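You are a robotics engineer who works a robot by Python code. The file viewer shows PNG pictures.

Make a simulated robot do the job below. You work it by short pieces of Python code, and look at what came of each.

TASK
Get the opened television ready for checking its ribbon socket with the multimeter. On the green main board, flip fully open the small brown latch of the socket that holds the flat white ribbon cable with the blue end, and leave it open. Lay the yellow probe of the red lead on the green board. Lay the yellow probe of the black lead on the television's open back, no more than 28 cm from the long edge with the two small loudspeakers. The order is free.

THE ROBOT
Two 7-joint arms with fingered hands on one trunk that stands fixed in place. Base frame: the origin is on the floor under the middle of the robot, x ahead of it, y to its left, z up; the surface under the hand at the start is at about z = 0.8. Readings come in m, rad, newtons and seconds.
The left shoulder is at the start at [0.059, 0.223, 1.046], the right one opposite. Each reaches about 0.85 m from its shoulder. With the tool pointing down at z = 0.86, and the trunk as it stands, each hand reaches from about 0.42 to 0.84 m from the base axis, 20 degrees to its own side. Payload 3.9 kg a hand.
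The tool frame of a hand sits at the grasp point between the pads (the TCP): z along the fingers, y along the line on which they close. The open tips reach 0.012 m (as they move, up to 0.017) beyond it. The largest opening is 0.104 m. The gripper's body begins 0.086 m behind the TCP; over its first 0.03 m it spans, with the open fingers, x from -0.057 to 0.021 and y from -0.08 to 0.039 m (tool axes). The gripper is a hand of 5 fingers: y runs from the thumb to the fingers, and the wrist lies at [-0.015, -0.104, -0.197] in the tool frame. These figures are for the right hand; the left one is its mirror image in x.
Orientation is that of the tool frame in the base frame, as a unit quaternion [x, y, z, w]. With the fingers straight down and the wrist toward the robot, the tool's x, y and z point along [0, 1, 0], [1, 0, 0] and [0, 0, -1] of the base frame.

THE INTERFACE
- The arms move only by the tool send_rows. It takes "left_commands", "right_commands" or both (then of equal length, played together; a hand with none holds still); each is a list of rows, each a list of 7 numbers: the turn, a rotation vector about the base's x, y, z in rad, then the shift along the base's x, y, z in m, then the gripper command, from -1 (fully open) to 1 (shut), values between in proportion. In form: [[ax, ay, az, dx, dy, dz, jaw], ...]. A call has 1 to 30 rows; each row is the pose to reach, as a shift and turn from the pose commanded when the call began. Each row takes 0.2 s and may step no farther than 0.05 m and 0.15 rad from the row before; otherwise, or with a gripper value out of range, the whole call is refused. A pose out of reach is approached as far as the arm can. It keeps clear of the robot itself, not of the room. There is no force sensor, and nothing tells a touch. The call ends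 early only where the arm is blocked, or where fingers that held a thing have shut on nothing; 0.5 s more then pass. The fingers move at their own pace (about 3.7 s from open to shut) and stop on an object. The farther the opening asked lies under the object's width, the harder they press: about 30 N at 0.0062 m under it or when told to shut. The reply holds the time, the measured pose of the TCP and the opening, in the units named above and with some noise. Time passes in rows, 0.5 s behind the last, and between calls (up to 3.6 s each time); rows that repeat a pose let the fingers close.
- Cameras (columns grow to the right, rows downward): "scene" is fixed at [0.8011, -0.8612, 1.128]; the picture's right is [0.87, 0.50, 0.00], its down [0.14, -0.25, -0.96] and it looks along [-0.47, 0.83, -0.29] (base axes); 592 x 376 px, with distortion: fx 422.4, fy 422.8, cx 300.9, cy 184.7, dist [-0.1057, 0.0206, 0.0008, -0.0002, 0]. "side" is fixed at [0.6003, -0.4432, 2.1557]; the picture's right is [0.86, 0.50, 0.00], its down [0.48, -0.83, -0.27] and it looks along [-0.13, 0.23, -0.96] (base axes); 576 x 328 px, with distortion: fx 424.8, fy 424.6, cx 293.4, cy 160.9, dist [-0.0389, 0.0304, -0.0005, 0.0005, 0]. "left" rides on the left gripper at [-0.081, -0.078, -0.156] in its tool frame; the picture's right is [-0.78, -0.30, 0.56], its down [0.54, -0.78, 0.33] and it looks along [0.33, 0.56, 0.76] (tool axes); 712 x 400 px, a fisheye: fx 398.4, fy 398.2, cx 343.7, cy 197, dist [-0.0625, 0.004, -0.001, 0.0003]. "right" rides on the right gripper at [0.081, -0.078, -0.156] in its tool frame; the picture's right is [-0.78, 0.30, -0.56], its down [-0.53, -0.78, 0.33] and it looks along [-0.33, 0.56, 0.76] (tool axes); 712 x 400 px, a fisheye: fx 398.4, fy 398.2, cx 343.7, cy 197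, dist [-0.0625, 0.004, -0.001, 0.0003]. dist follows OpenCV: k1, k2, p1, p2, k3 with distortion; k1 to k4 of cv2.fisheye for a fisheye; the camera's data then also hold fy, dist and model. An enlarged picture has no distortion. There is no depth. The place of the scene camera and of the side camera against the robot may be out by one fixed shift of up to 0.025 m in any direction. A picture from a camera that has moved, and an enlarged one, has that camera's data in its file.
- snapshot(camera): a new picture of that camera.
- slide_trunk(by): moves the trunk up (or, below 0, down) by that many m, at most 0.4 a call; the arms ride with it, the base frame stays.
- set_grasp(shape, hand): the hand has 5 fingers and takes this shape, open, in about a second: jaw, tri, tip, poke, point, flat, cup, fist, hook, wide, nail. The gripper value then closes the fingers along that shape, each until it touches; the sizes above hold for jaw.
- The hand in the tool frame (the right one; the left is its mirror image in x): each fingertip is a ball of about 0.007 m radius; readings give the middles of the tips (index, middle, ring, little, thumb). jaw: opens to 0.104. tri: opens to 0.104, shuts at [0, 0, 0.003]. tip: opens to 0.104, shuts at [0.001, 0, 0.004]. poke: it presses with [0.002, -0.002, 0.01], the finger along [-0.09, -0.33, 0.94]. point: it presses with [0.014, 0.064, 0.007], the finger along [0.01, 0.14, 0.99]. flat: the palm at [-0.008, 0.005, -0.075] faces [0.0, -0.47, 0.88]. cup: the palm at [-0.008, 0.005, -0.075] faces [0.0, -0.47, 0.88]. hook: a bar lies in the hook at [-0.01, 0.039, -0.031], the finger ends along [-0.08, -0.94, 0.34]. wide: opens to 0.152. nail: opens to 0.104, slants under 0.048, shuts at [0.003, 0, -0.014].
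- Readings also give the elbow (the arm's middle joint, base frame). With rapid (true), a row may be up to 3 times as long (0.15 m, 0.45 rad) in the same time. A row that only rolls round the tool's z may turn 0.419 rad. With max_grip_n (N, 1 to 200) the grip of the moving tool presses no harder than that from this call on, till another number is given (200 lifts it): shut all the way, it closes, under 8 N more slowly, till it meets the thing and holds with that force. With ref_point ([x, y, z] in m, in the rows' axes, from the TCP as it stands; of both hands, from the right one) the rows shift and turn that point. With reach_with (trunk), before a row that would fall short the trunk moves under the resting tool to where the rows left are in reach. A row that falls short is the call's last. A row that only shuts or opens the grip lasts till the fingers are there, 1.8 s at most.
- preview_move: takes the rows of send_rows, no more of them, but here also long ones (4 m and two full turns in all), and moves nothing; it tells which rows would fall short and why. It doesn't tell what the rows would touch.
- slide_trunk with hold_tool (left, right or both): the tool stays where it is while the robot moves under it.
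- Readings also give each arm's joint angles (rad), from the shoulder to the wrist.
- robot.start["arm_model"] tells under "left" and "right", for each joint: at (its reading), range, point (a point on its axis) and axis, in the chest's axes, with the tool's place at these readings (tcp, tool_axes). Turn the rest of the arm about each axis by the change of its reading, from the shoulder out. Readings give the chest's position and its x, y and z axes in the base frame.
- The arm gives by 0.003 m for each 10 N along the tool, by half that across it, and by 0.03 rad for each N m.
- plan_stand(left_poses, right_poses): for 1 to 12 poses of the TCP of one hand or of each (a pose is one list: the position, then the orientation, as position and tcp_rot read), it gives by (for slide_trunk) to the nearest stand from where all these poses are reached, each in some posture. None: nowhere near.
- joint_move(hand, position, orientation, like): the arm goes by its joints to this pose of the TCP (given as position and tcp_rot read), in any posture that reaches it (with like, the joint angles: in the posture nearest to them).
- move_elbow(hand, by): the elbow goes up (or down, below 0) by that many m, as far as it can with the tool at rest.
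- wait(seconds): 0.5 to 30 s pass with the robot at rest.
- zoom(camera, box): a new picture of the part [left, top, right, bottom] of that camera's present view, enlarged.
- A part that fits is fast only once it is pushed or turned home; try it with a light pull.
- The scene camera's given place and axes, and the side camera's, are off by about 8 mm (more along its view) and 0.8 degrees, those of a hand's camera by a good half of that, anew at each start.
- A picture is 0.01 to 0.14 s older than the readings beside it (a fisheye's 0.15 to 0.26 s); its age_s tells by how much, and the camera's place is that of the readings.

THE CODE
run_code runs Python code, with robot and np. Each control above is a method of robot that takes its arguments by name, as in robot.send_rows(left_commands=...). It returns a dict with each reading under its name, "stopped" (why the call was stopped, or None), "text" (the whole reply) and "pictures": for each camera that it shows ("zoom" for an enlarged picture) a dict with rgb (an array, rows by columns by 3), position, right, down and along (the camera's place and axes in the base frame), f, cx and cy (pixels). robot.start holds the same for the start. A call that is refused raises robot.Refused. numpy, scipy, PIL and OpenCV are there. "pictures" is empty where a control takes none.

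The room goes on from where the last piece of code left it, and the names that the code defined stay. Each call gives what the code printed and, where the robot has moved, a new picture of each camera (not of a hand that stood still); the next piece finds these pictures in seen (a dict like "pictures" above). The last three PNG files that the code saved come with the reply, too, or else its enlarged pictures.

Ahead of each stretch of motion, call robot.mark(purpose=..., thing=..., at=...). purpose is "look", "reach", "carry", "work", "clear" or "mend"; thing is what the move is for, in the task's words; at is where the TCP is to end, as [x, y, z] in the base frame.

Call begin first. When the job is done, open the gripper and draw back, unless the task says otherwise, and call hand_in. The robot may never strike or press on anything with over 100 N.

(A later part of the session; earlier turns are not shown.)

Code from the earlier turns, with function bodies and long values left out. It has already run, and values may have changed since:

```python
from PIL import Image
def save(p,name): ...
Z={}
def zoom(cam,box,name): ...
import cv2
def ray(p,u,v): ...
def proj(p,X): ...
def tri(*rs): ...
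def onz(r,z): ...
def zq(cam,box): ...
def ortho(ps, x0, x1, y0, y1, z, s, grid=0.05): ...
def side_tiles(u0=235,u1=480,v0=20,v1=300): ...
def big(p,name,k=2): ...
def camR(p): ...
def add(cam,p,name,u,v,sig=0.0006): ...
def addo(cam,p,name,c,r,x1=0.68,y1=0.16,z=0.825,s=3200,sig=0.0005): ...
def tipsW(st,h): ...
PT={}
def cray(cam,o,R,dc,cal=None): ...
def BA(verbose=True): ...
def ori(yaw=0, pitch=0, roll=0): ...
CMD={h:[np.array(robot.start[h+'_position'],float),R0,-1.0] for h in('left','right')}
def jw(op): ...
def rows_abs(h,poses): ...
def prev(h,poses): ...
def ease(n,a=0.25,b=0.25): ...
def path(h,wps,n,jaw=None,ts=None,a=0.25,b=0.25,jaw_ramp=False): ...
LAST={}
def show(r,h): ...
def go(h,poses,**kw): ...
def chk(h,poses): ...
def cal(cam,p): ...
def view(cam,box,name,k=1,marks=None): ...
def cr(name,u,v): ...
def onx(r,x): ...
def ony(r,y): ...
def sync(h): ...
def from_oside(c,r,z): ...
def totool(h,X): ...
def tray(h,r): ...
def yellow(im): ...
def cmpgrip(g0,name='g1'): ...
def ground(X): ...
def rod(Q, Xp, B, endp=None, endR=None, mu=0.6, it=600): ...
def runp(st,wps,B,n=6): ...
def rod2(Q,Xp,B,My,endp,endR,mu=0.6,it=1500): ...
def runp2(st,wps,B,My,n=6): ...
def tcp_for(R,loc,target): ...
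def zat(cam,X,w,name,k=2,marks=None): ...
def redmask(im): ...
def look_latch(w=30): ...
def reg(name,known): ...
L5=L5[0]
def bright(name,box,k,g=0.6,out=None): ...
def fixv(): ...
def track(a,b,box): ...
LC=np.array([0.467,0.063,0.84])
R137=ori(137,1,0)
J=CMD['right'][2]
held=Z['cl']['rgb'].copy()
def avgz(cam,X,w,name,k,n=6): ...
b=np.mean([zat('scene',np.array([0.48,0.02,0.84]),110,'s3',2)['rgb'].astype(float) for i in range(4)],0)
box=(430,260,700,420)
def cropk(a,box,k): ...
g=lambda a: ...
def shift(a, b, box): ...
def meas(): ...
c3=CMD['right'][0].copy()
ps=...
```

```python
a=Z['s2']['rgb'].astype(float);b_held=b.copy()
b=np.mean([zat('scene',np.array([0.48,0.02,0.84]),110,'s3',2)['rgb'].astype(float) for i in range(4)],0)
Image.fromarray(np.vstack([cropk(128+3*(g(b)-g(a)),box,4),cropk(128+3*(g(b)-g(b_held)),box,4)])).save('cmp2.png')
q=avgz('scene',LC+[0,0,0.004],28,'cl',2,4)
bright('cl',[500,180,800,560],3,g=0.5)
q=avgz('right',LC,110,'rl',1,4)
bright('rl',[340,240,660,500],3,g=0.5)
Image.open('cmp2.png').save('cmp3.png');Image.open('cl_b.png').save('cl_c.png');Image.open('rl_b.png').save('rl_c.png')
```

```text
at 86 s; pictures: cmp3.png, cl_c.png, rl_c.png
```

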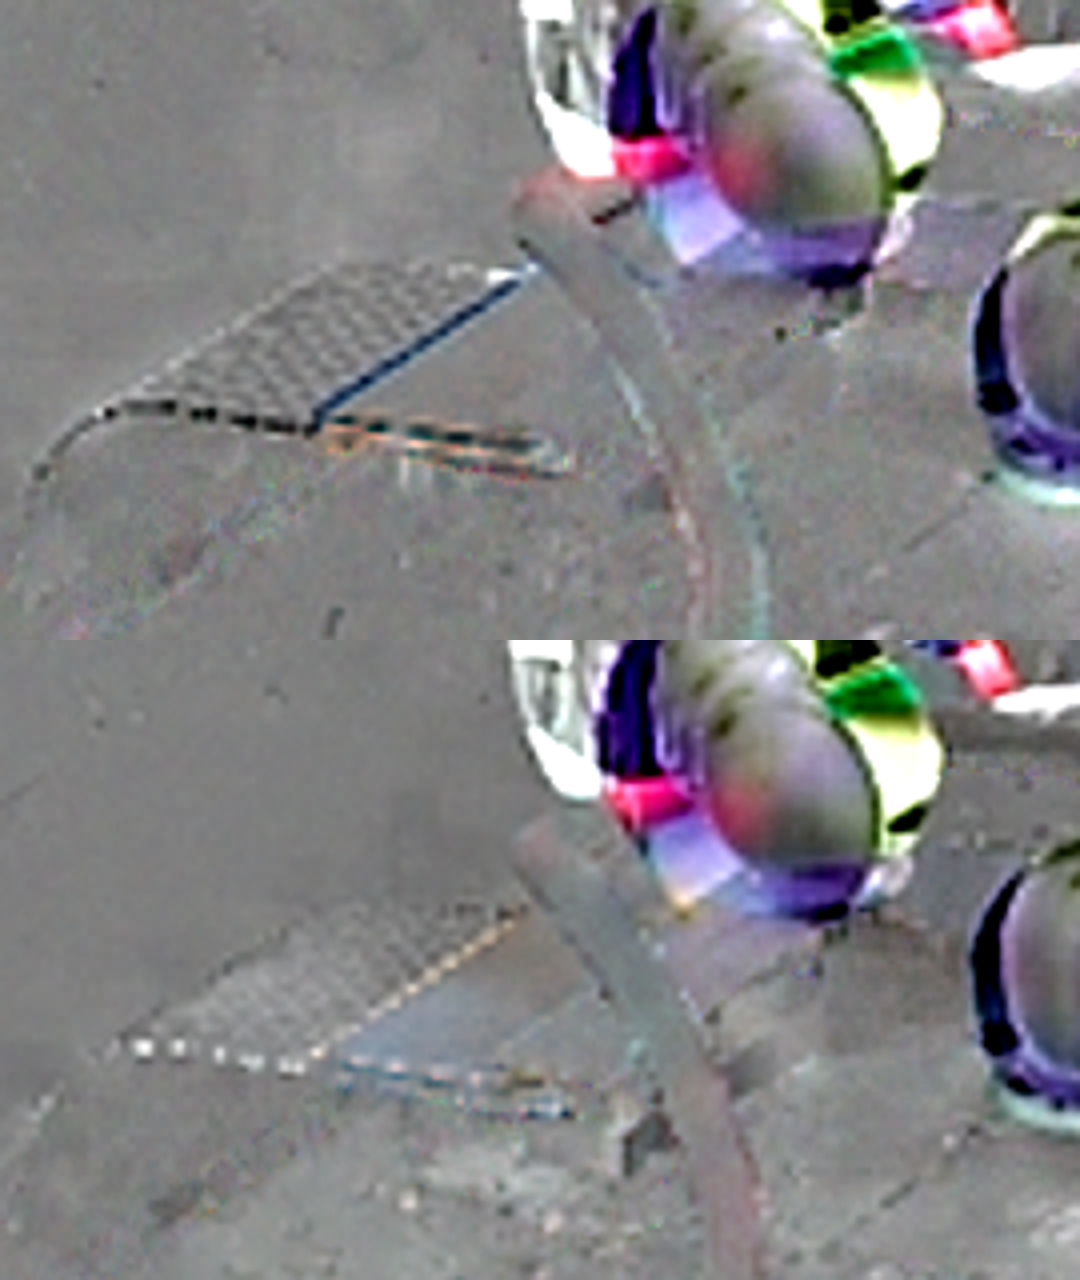

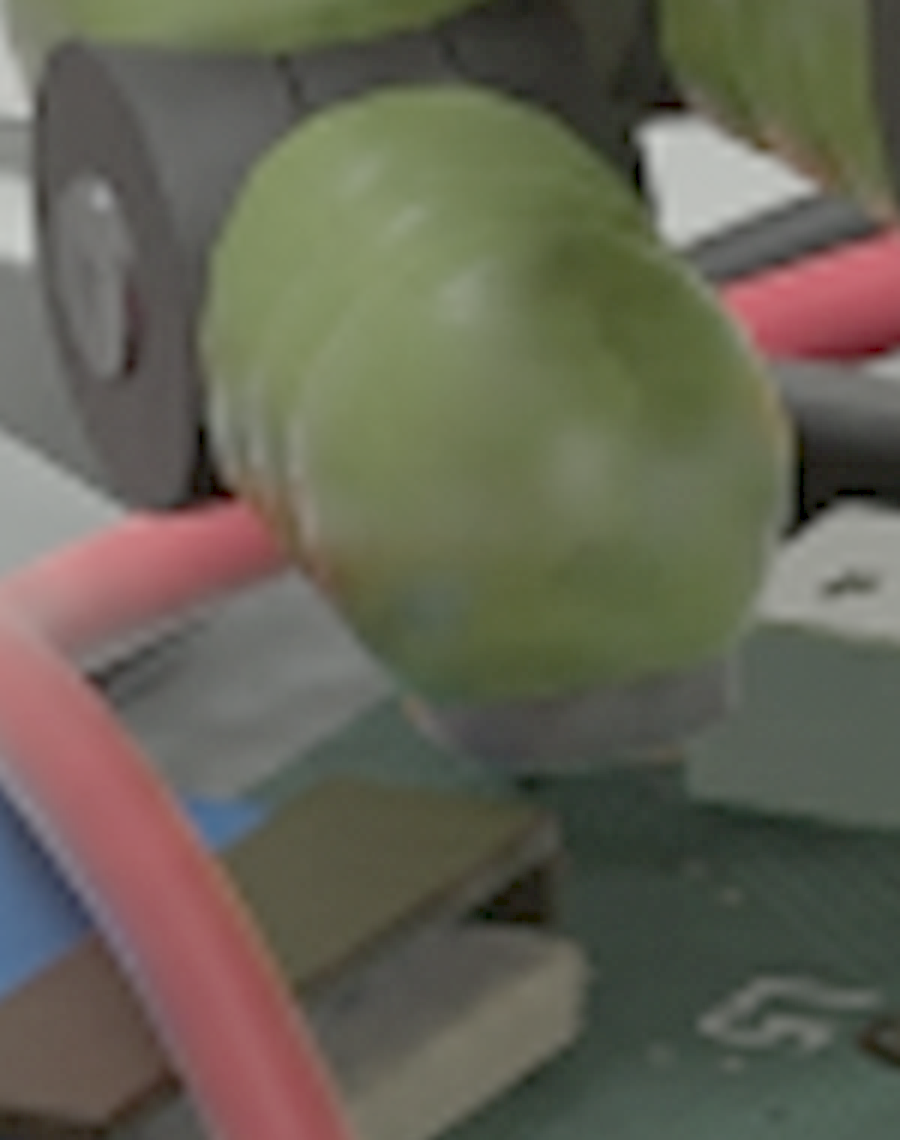

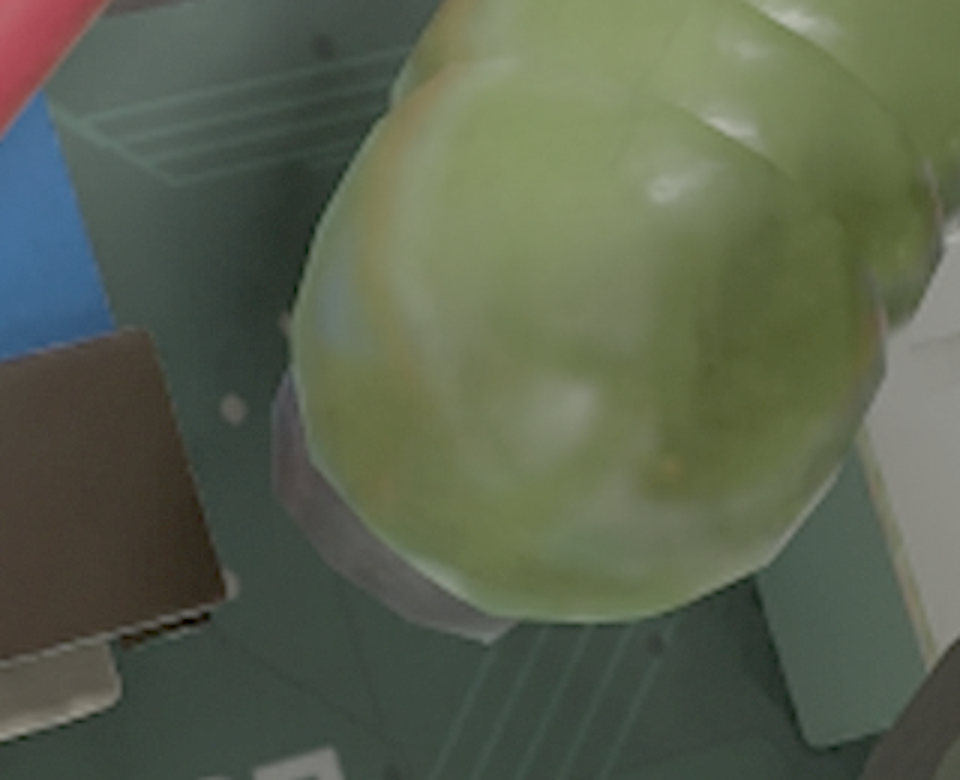

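```python
c=CMD['right'][0].copy()
R90=ori(90,0,0)
tg=np.array([0.4675,0.053,0.868])
ps=path('right',[(c+[-0.001,0.001,0.012],ori(133,1,0)),(tg,R90)],10)
chk('right',ps);prev('right',ps)
robot.mark(purpose='reach',thing='brown latch of the ribbon socket',at=[0.4675,0.053,0.845])
go('right',ps)
r=robot.set_grasp(shape='tip',hand='right');LAST.update(r);show(r,'right');CMD['right'][2]=-1
```

```text
max step 0.009033222127385809 0.10939977163517717
every row is in reach
right fingertips at the last pose, as now bent (base frame): [[0.466, 0.071, 0.882], [0.478, 0.049, 0.914], [0.494, 0.046, 0.922], [0.505, 0.045, 0.929], [0.467, 0.031, 0.882]]
t 88.3 stopped None
right pos [0.468, 0.0513, 0.8661] cmd [0.4675 0.053  0.868 ] rot err deg [-0.2292  0.     -0.1146] gap 0.029
tips tool [[0.0027, 0.0216, -0.014], [-0.0096, -0.0039, -0.0469], [-0.0254, -0.0073, -0.0552], [-0.0358, -0.0082, -0.0613], [0.0018, -0.0223, -0.0145]]
tips base
 [[0.4653 0.073  0.88  ]
 [0.4776 0.0476 0.913 ]
 [0.4934 0.0442 0.9213]
 [0.5038 0.0433 0.9274]
 [0.4662 0.0291 0.8807]]
joints [1.539, 0.365, -1.237, 1.662, 1.602, -1.23, -0.337] elbow [0.3659, -0.3197, 0.9868] chest [0.0226, 0.0002, 1.0524]
t 89.2 stopped None
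right pos [0.4679, 0.0513, 0.8664] cmd [0.4675 0.053  0.868 ] rot err deg [-0.2292  0.      0.    ] gap 0.094
tips tool [[-0.0001, 0.0559, 0.0029], [-0.0096, -0.0039, -0.0469], [-0.0254, -0.0073, -0.0552], [-0.0358, -0.0082, -0.0613], [0.0015, -0.0566, 0.0022]]
tips base
 [[ 0.468   0.1072  0.8633]
 [ 0.4775  0.0476  0.9133]
 [ 0.4933  0.0442  0.9216]
 [ 0.5037  0.0433  0.9277]
 [ 0.4664 -0.0053  0.8644]]
joints [1.539, 0.365, -1.237, 1.66, 1.602, -1.232, -0.339] elbow [0.3659, -0.3197, 0.9868] chest [0.0225, 0.0003, 1.0524]
at 89 s; pictures: scene, right, side
```

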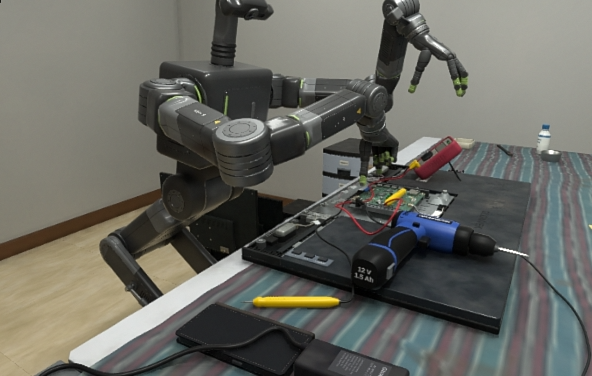

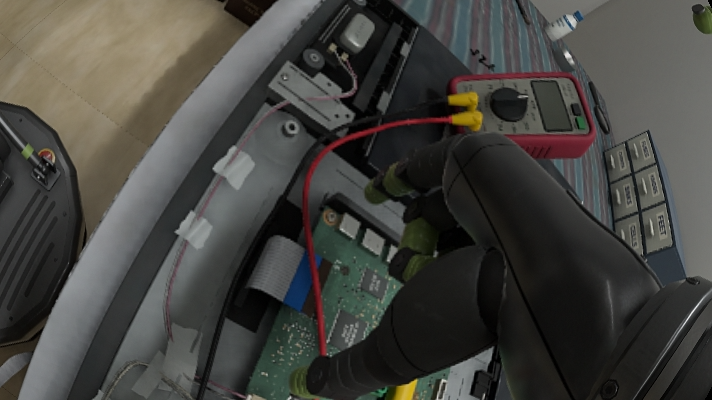

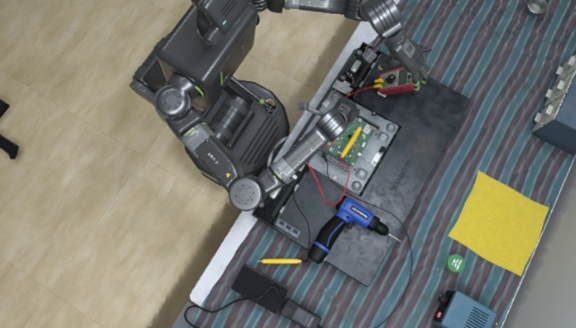

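```python
q=avgz('scene',LC+[0,0,0.004],28,'cl',2,3)
q=avgz('right',LC,110,'rl',2,3)
print(LAST['right_fingertips'])
```

```text
[[-0.0001, 0.0559, 0.0029], [-0.0096, -0.0039, -0.0469], [-0.0254, -0.0073, -0.0552], [-0.0358, -0.0082, -0.0613], [0.0015, -0.0566, 0.0022]]
at 89 s; pictures: cl.png, rl.png
```

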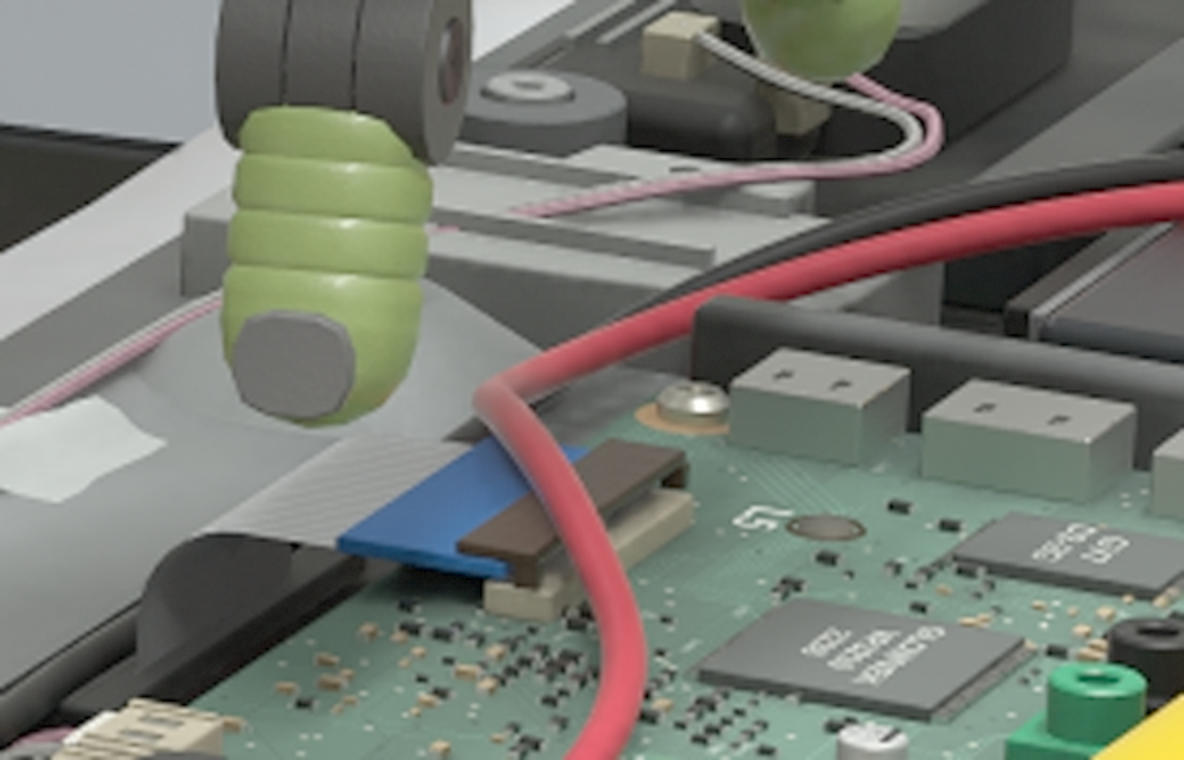

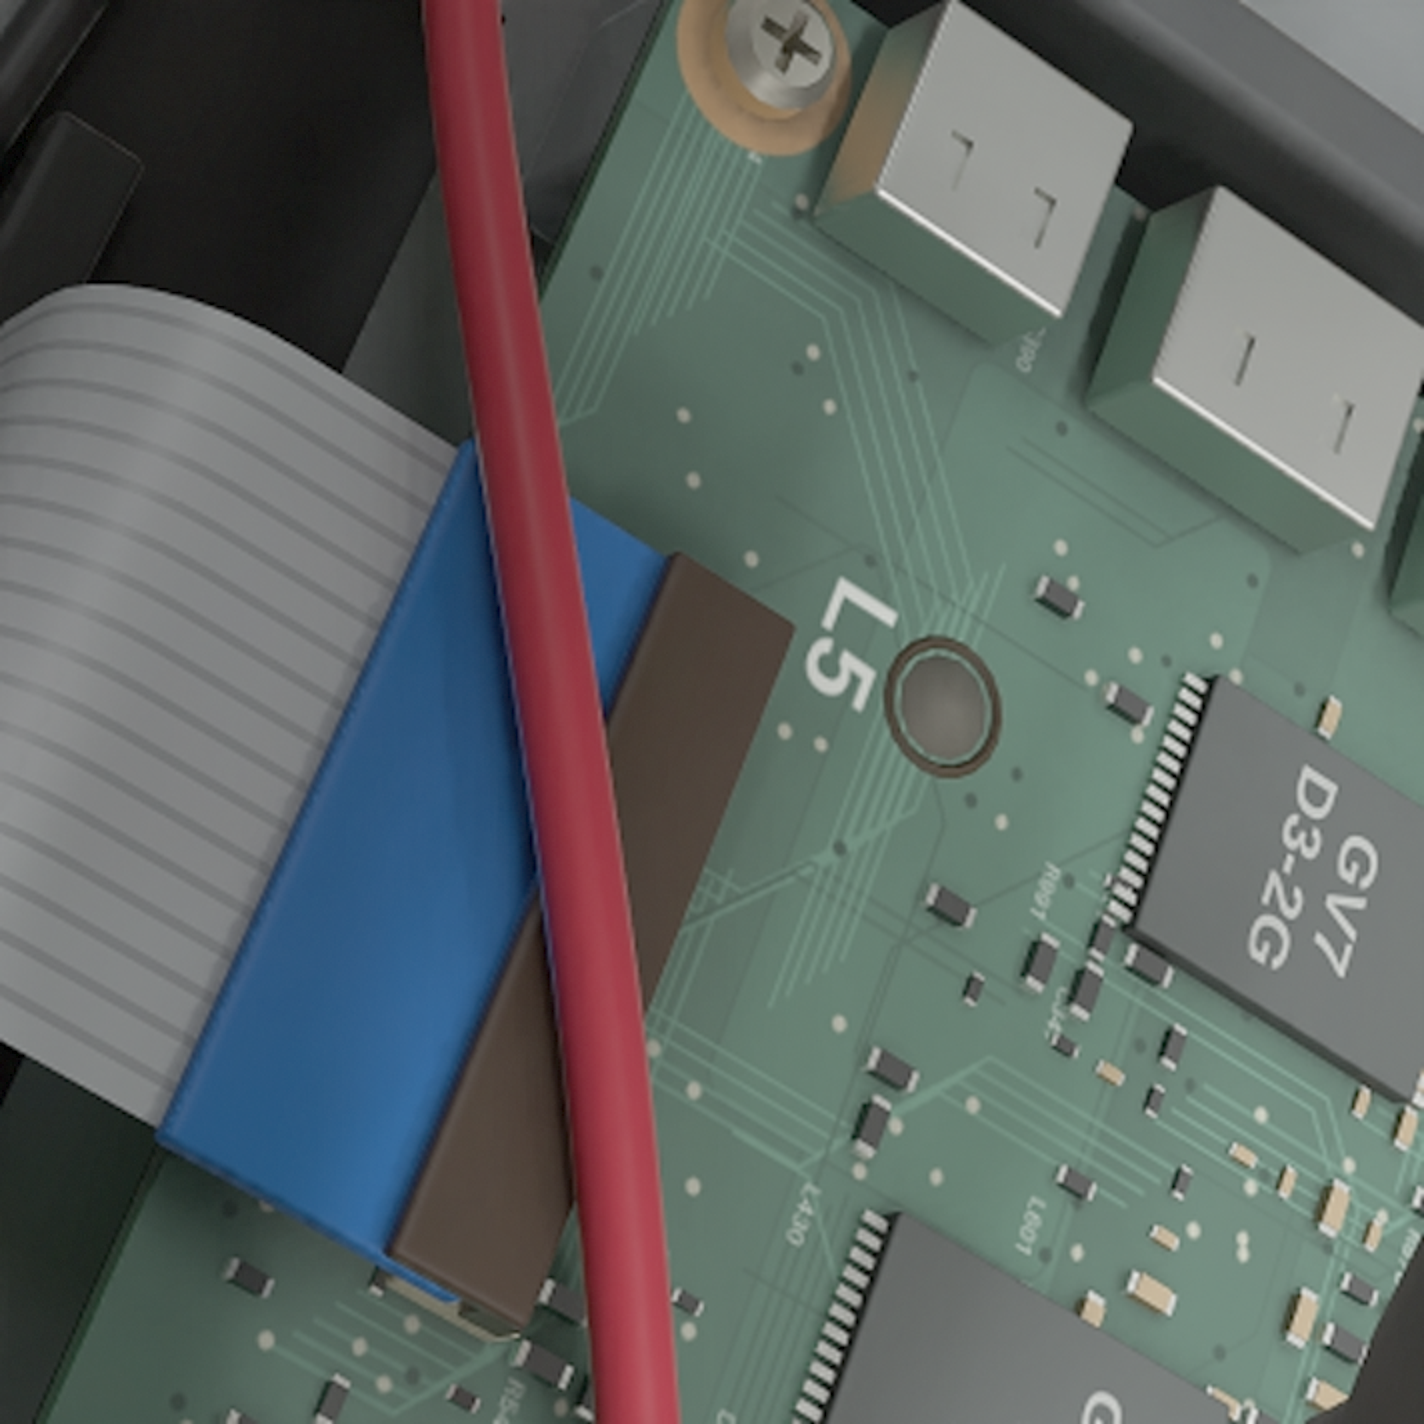

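```python
tg=np.array([0.4672,0.0540,0.855])
ps=path('right',[(tg,R90)],8,jaw=jw(0.044))
go('right',ps)
def lk(w=34):
    t=tipsW(LAST,'right');mk=[t[0],t[4]]
    zat('scene',LC+[0,0,0.004],28,'cl',2,mk);zat('right',LC,150,'rl',2,mk)
lk()
```

```text
t 92.2 stopped None
right pos [0.4671, 0.0525, 0.8541] cmd [0.4672 0.054  0.855 ] rot err deg [-0.2292  0.      0.    ] gap 0.0416
tips tool [[0.0003, 0.0284, 0.0032], [-0.0096, -0.0039, -0.0469], [-0.0254, -0.0073, -0.0552], [-0.0365, -0.0071, -0.0611], [0.0002, -0.0296, 0.0033]]
tips base
 [[0.4668 0.0809 0.8508]
 [0.4767 0.0488 0.901 ]
 [0.4925 0.0454 0.9093]
 [0.5036 0.0456 0.9152]
 [0.4669 0.0229 0.8509]]
joints [1.515, 0.367, -1.25, 1.665, 1.583, -1.213, -0.346] elbow [0.3635, -0.3238, 0.9829] chest [0.0225, 0.0002, 1.0524]
at 92 s; pictures: scene, right, side, cl.png, rl.png
```

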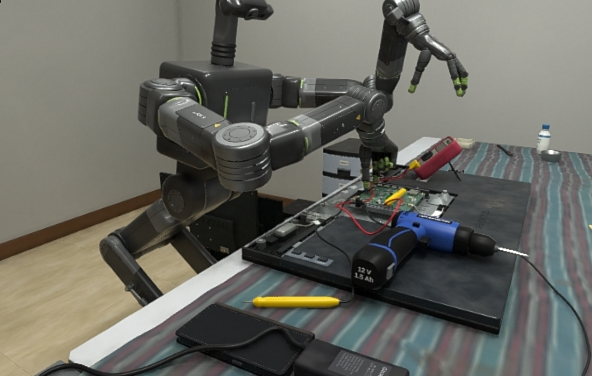

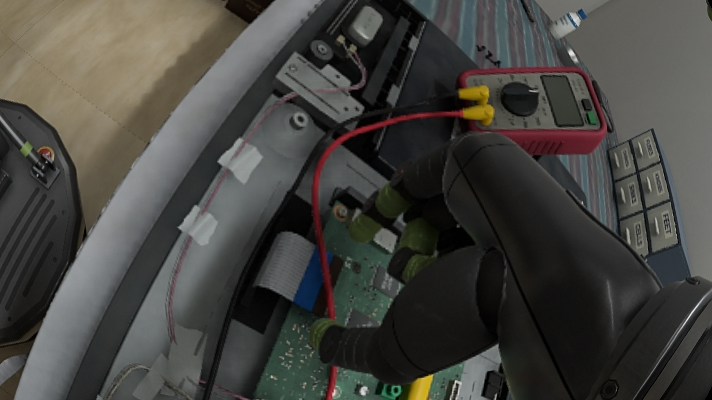

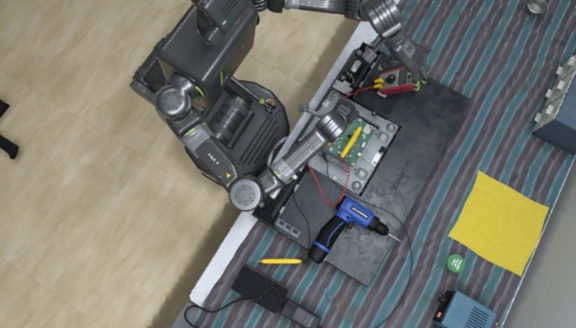

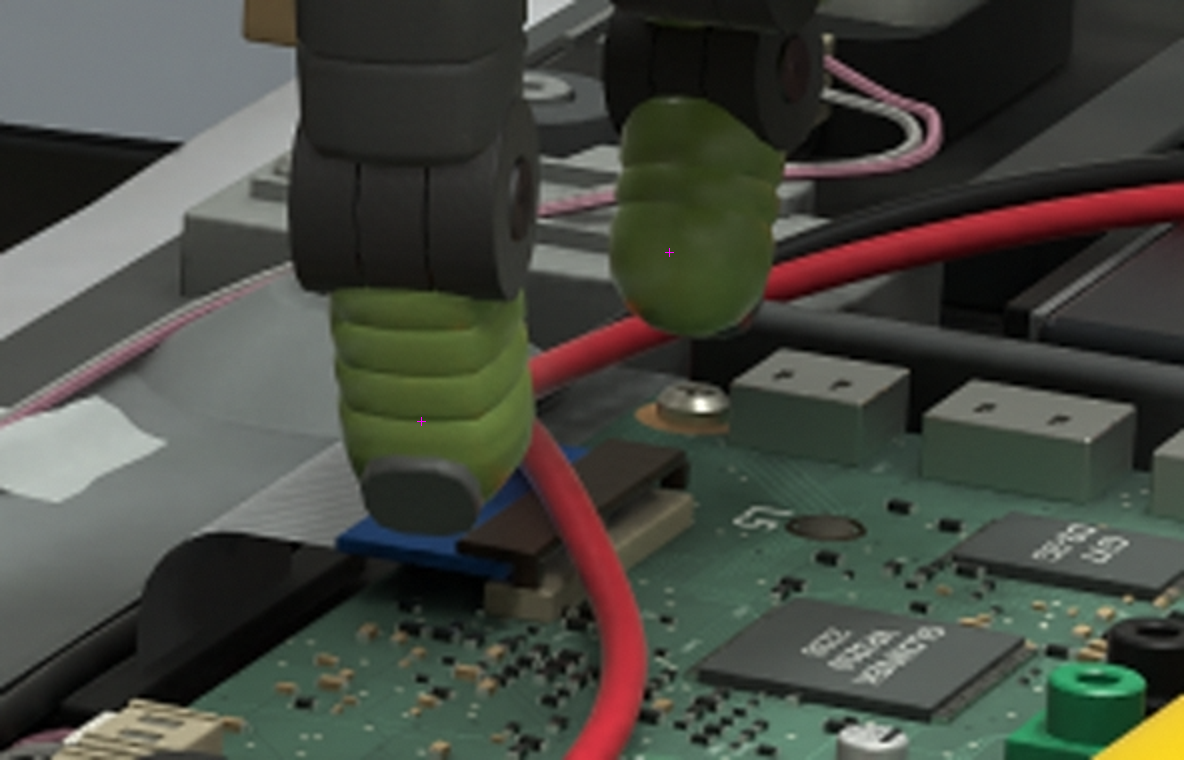

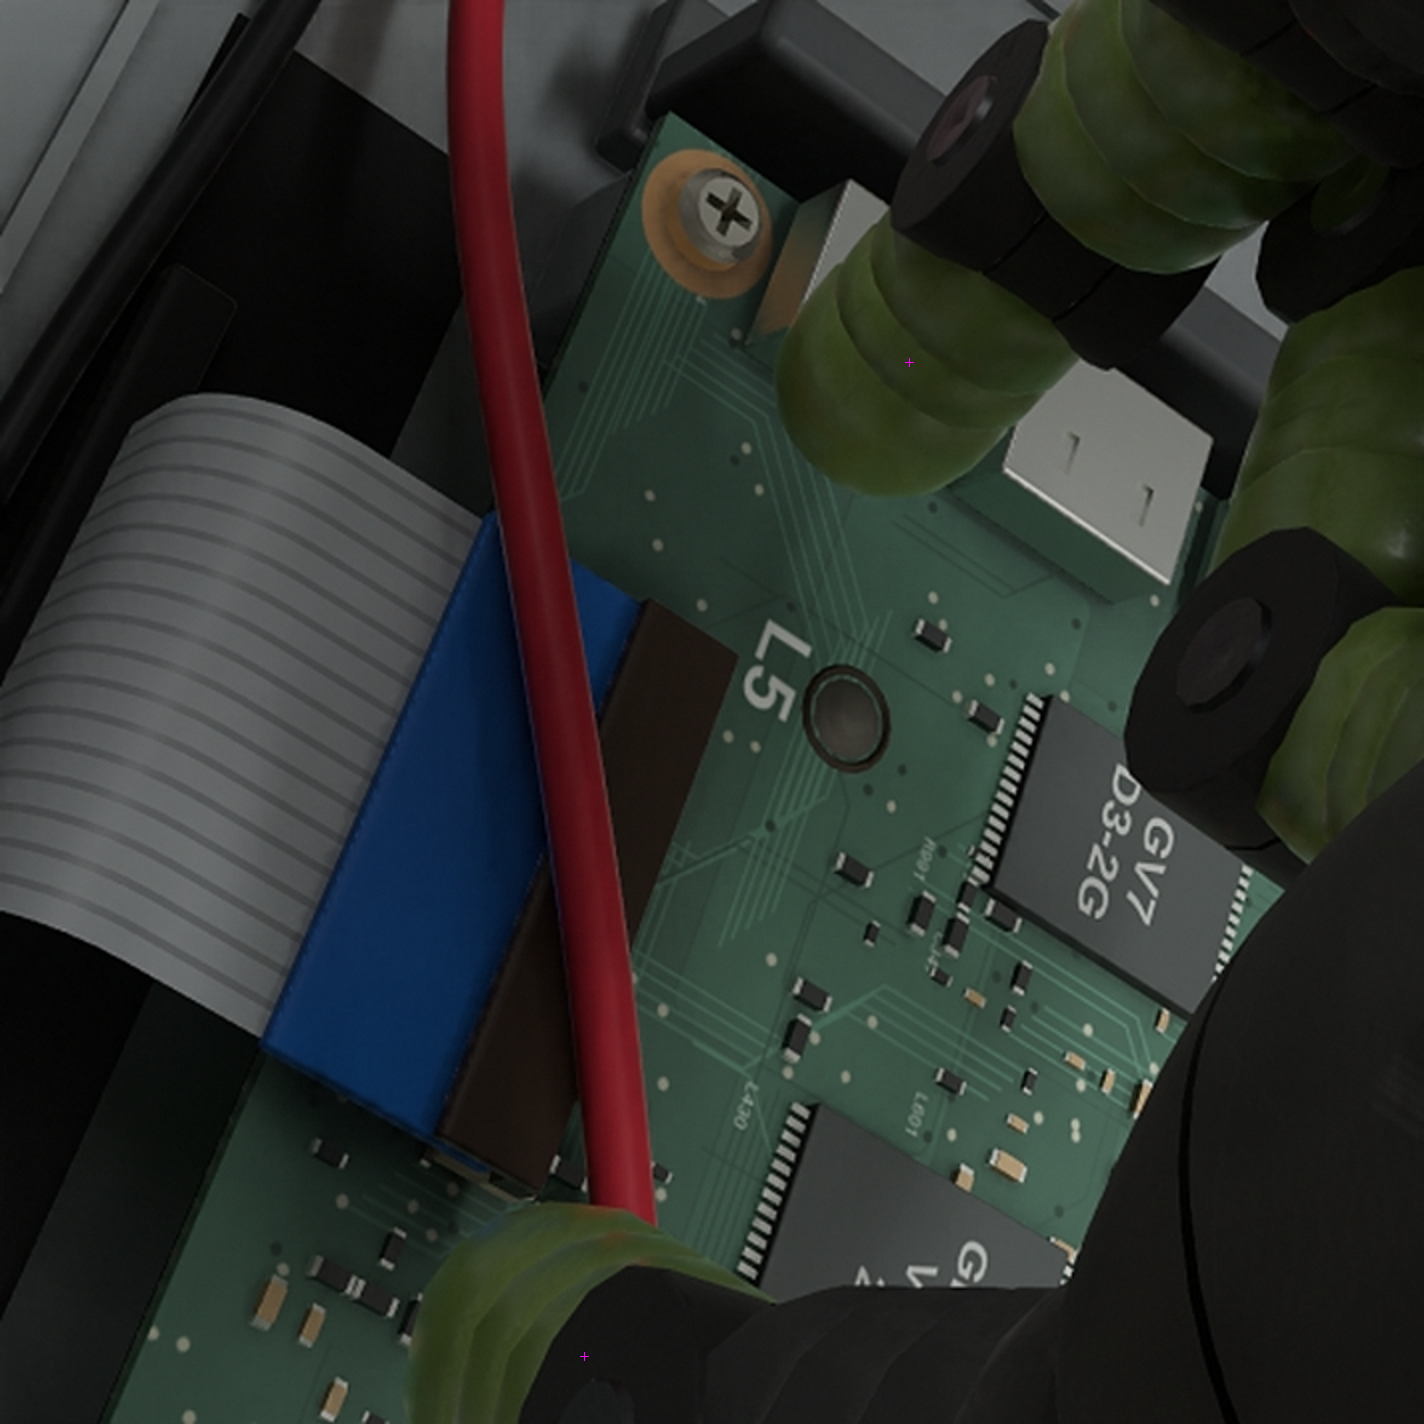

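```python
rr=reg('rl',[(PT['latchNL'],652,599),(PT['latchFL'],739,656),(L5,846,718),(PT['latchNR'],440,1135)])
print(tri(rr(889,385),cr('cl',692,255)))
t=tipsW(LAST,'right');print(t[0],t[4])
o,d=cr('cl',436,425)
for y in (0.021,0.023,0.025): print(o+d*(y-o[1])/d[1])
o,d=cr('cl',692,255)
for y in (0.079,0.081,0.083): print(o+d*(y-o[1])/d[1])
for k,(u,v) in dict(NL=(652,599),FL=(739,656),NR=(440,1135),FR=(540,1185)).items(): print(k,onz(rr(u,v),0.8368))
```

```text
shift [0.0019 0.0019 0.0027]
(array([0.4689, 0.082 , 0.8508]), [0.0005025328178828699, 0.0005025328178828378])
[0.4668 0.0809 0.8508] [0.4669 0.0229 0.8509]
[0.4689 0.021  0.8514]
[0.4682 0.023  0.8508]
[0.4674 0.025  0.8501]
[0.4695 0.079  0.8514]
[0.4688 0.081  0.8508]
[0.4681 0.083  0.8501]
NL [0.4665 0.07   0.8368]
FL [0.4731 0.0698 0.8368]
NR [0.4655 0.0363 0.8368]
FR [0.4721 0.0365 0.8368]
at 92 s; pictures: none, as the robot has not moved
```

```python
tg=CMD['right'][0]+[-0.0012,0.0008,-0.0118]
ps=path('right',[(tg,R90)],5)
go('right',ps);lk()
```

```text
t 93.5 stopped None
right pos [0.4664, 0.0553, 0.8428] cmd [0.466  0.0548 0.8432] rot err deg [-0.2292  0.      0.    ] gap 0.0416
tips tool [[0.0003, 0.0284, 0.0032], [-0.0096, -0.0039, -0.0469], [-0.0254, -0.0073, -0.0552], [-0.0365, -0.0071, -0.0611], [0.0002, -0.0296, 0.0033]]
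tips base
 [[0.4661 0.0837 0.8395]
 [0.476  0.0516 0.8897]
 [0.4918 0.0482 0.898 ]
 [0.5029 0.0484 0.9039]
 [0.4662 0.0257 0.8396]]
joints [1.496, 0.363, -1.258, 1.663, 1.566, -1.199, -0.349] elbow [0.365, -0.3193, 0.9759] chest [0.0226, 0.0003, 1.0524]
at 94 s; pictures: scene, right, side, cl.png, rl.png
```

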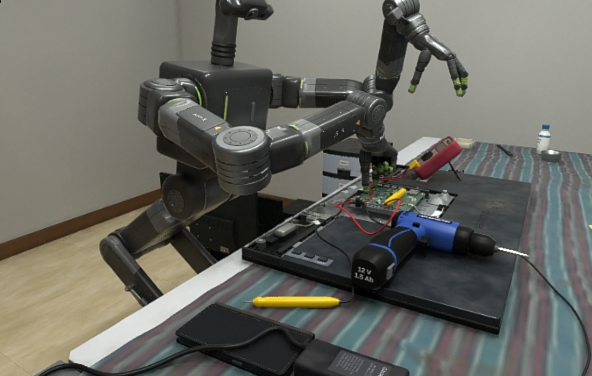

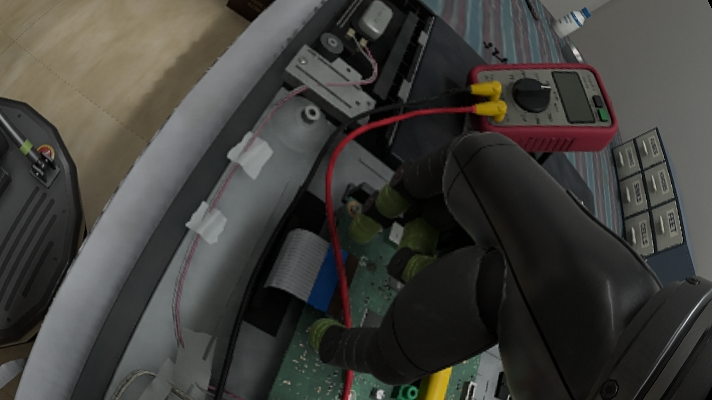

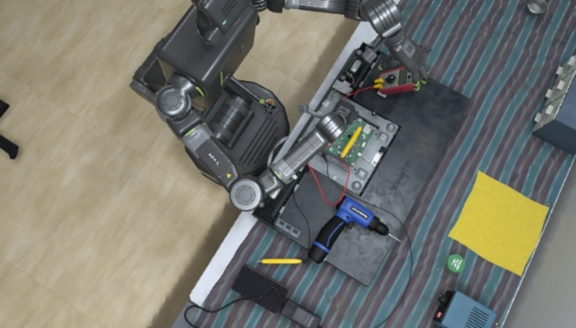

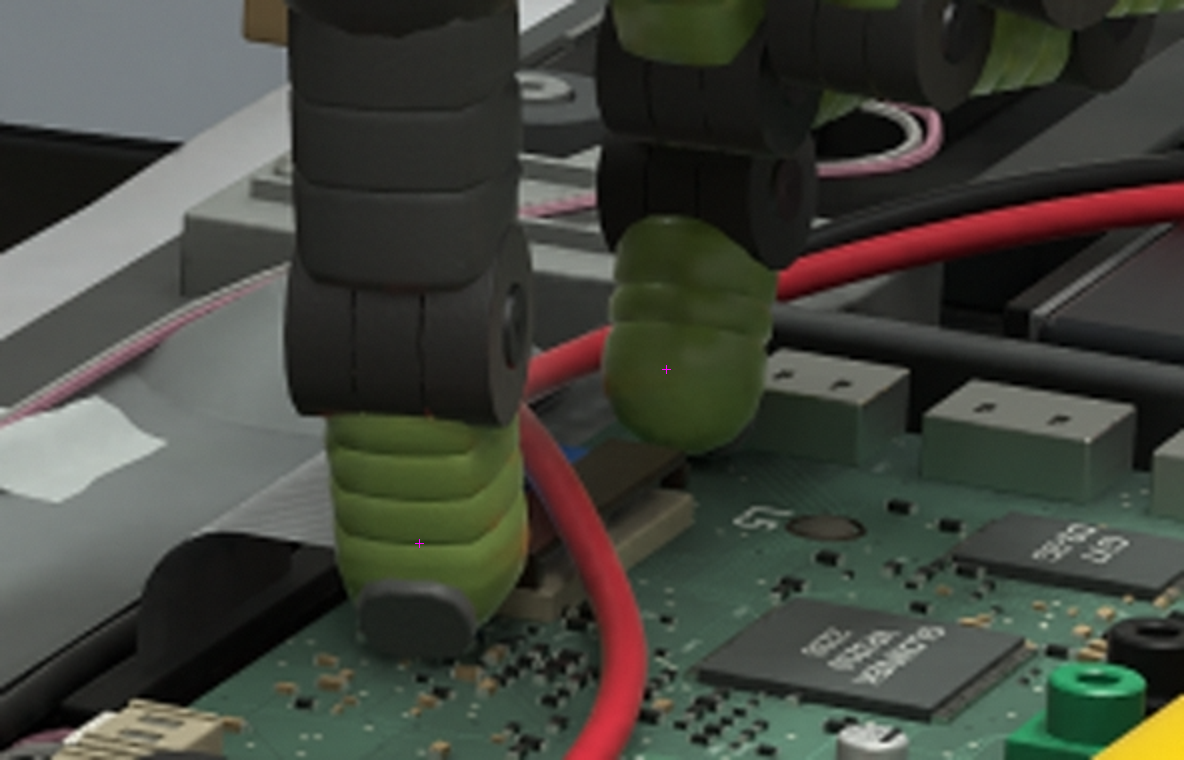

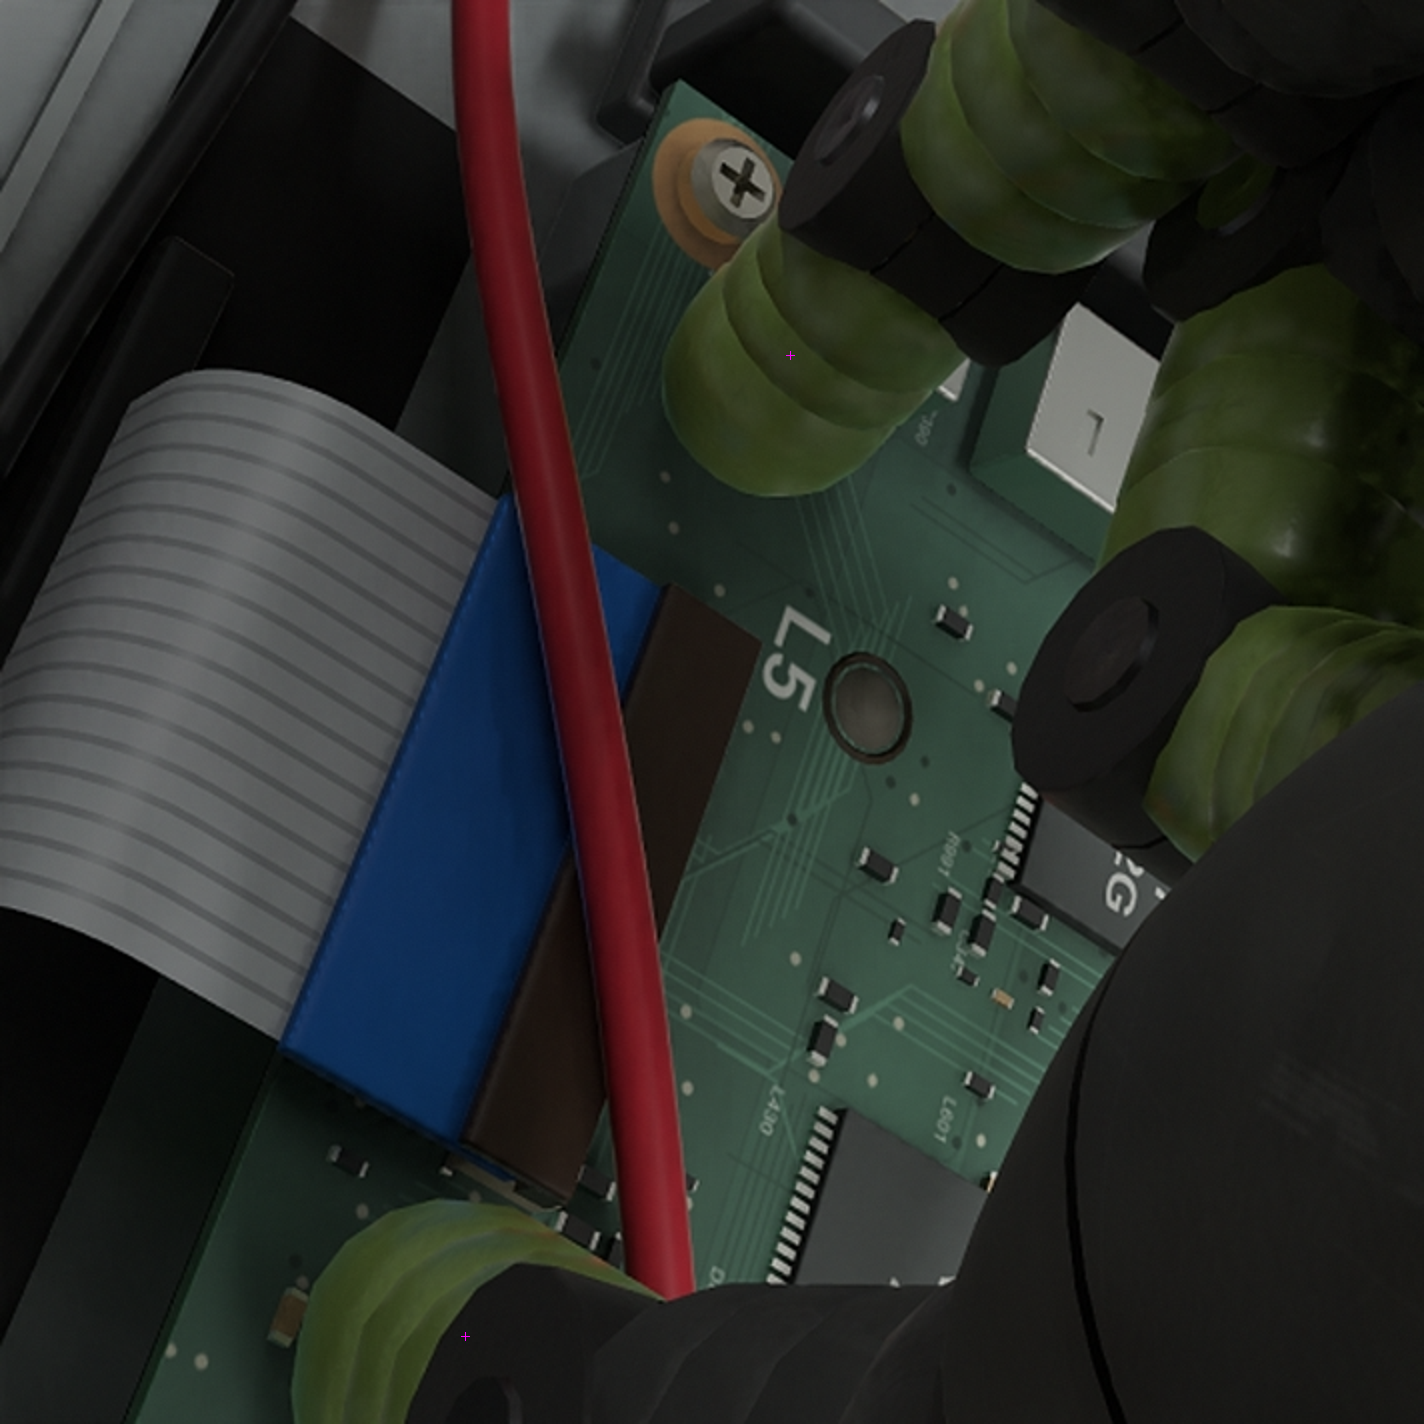

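```python
rr=reg('rl',[(PT['latchNL'],670,582),(PT['latchFL'],762,640),(L5,868,708),(PT['latchNR'],463,1141)])
print(tri(rr(775,385),cr('cl',685,373)))
pre_c=Z['cl']['rgb'].copy()
tg=CMD['right'][0]+[-0.0003,-0.0012,-0.0010]
robot.mark(purpose='work',thing='brown latch of the ribbon socket',at=[0.472,0.053,0.846])
go('right',[(tg,R90,jw(0.041)),(tg,R90,1.0)],max_grip_n=10);lk()
```

```text
shift [0.0009 0.0009 0.001 ]
(array([0.4677, 0.0834, 0.8392]), [0.000299976277021802, 0.0002999762770218952])
t 95.0 stopped None
right pos [0.4657, 0.053, 0.8439] cmd [0.4657 0.0536 0.8422] rot err deg [0. 0. 0.] gap 0.0286
tips tool [[-0.0007, 0.0197, 0.0036], [-0.0099, -0.0037, -0.0508], [-0.0255, -0.0072, -0.0594], [-0.0359, -0.0073, -0.0647], [-0.0003, -0.0209, 0.0022]]
tips base
 [[0.4664 0.0727 0.8403]
 [0.4756 0.0493 0.8947]
 [0.4912 0.0458 0.9033]
 [0.5016 0.0457 0.9086]
 [0.466  0.0321 0.8417]]
joints [1.494, 0.368, -1.257, 1.667, 1.566, -1.197, -0.351] elbow [0.3627, -0.3225, 0.9738] chest [0.0223, 0.0013, 1.0524]
at 95 s; pictures: scene, right, side, cl.png, rl.png
```

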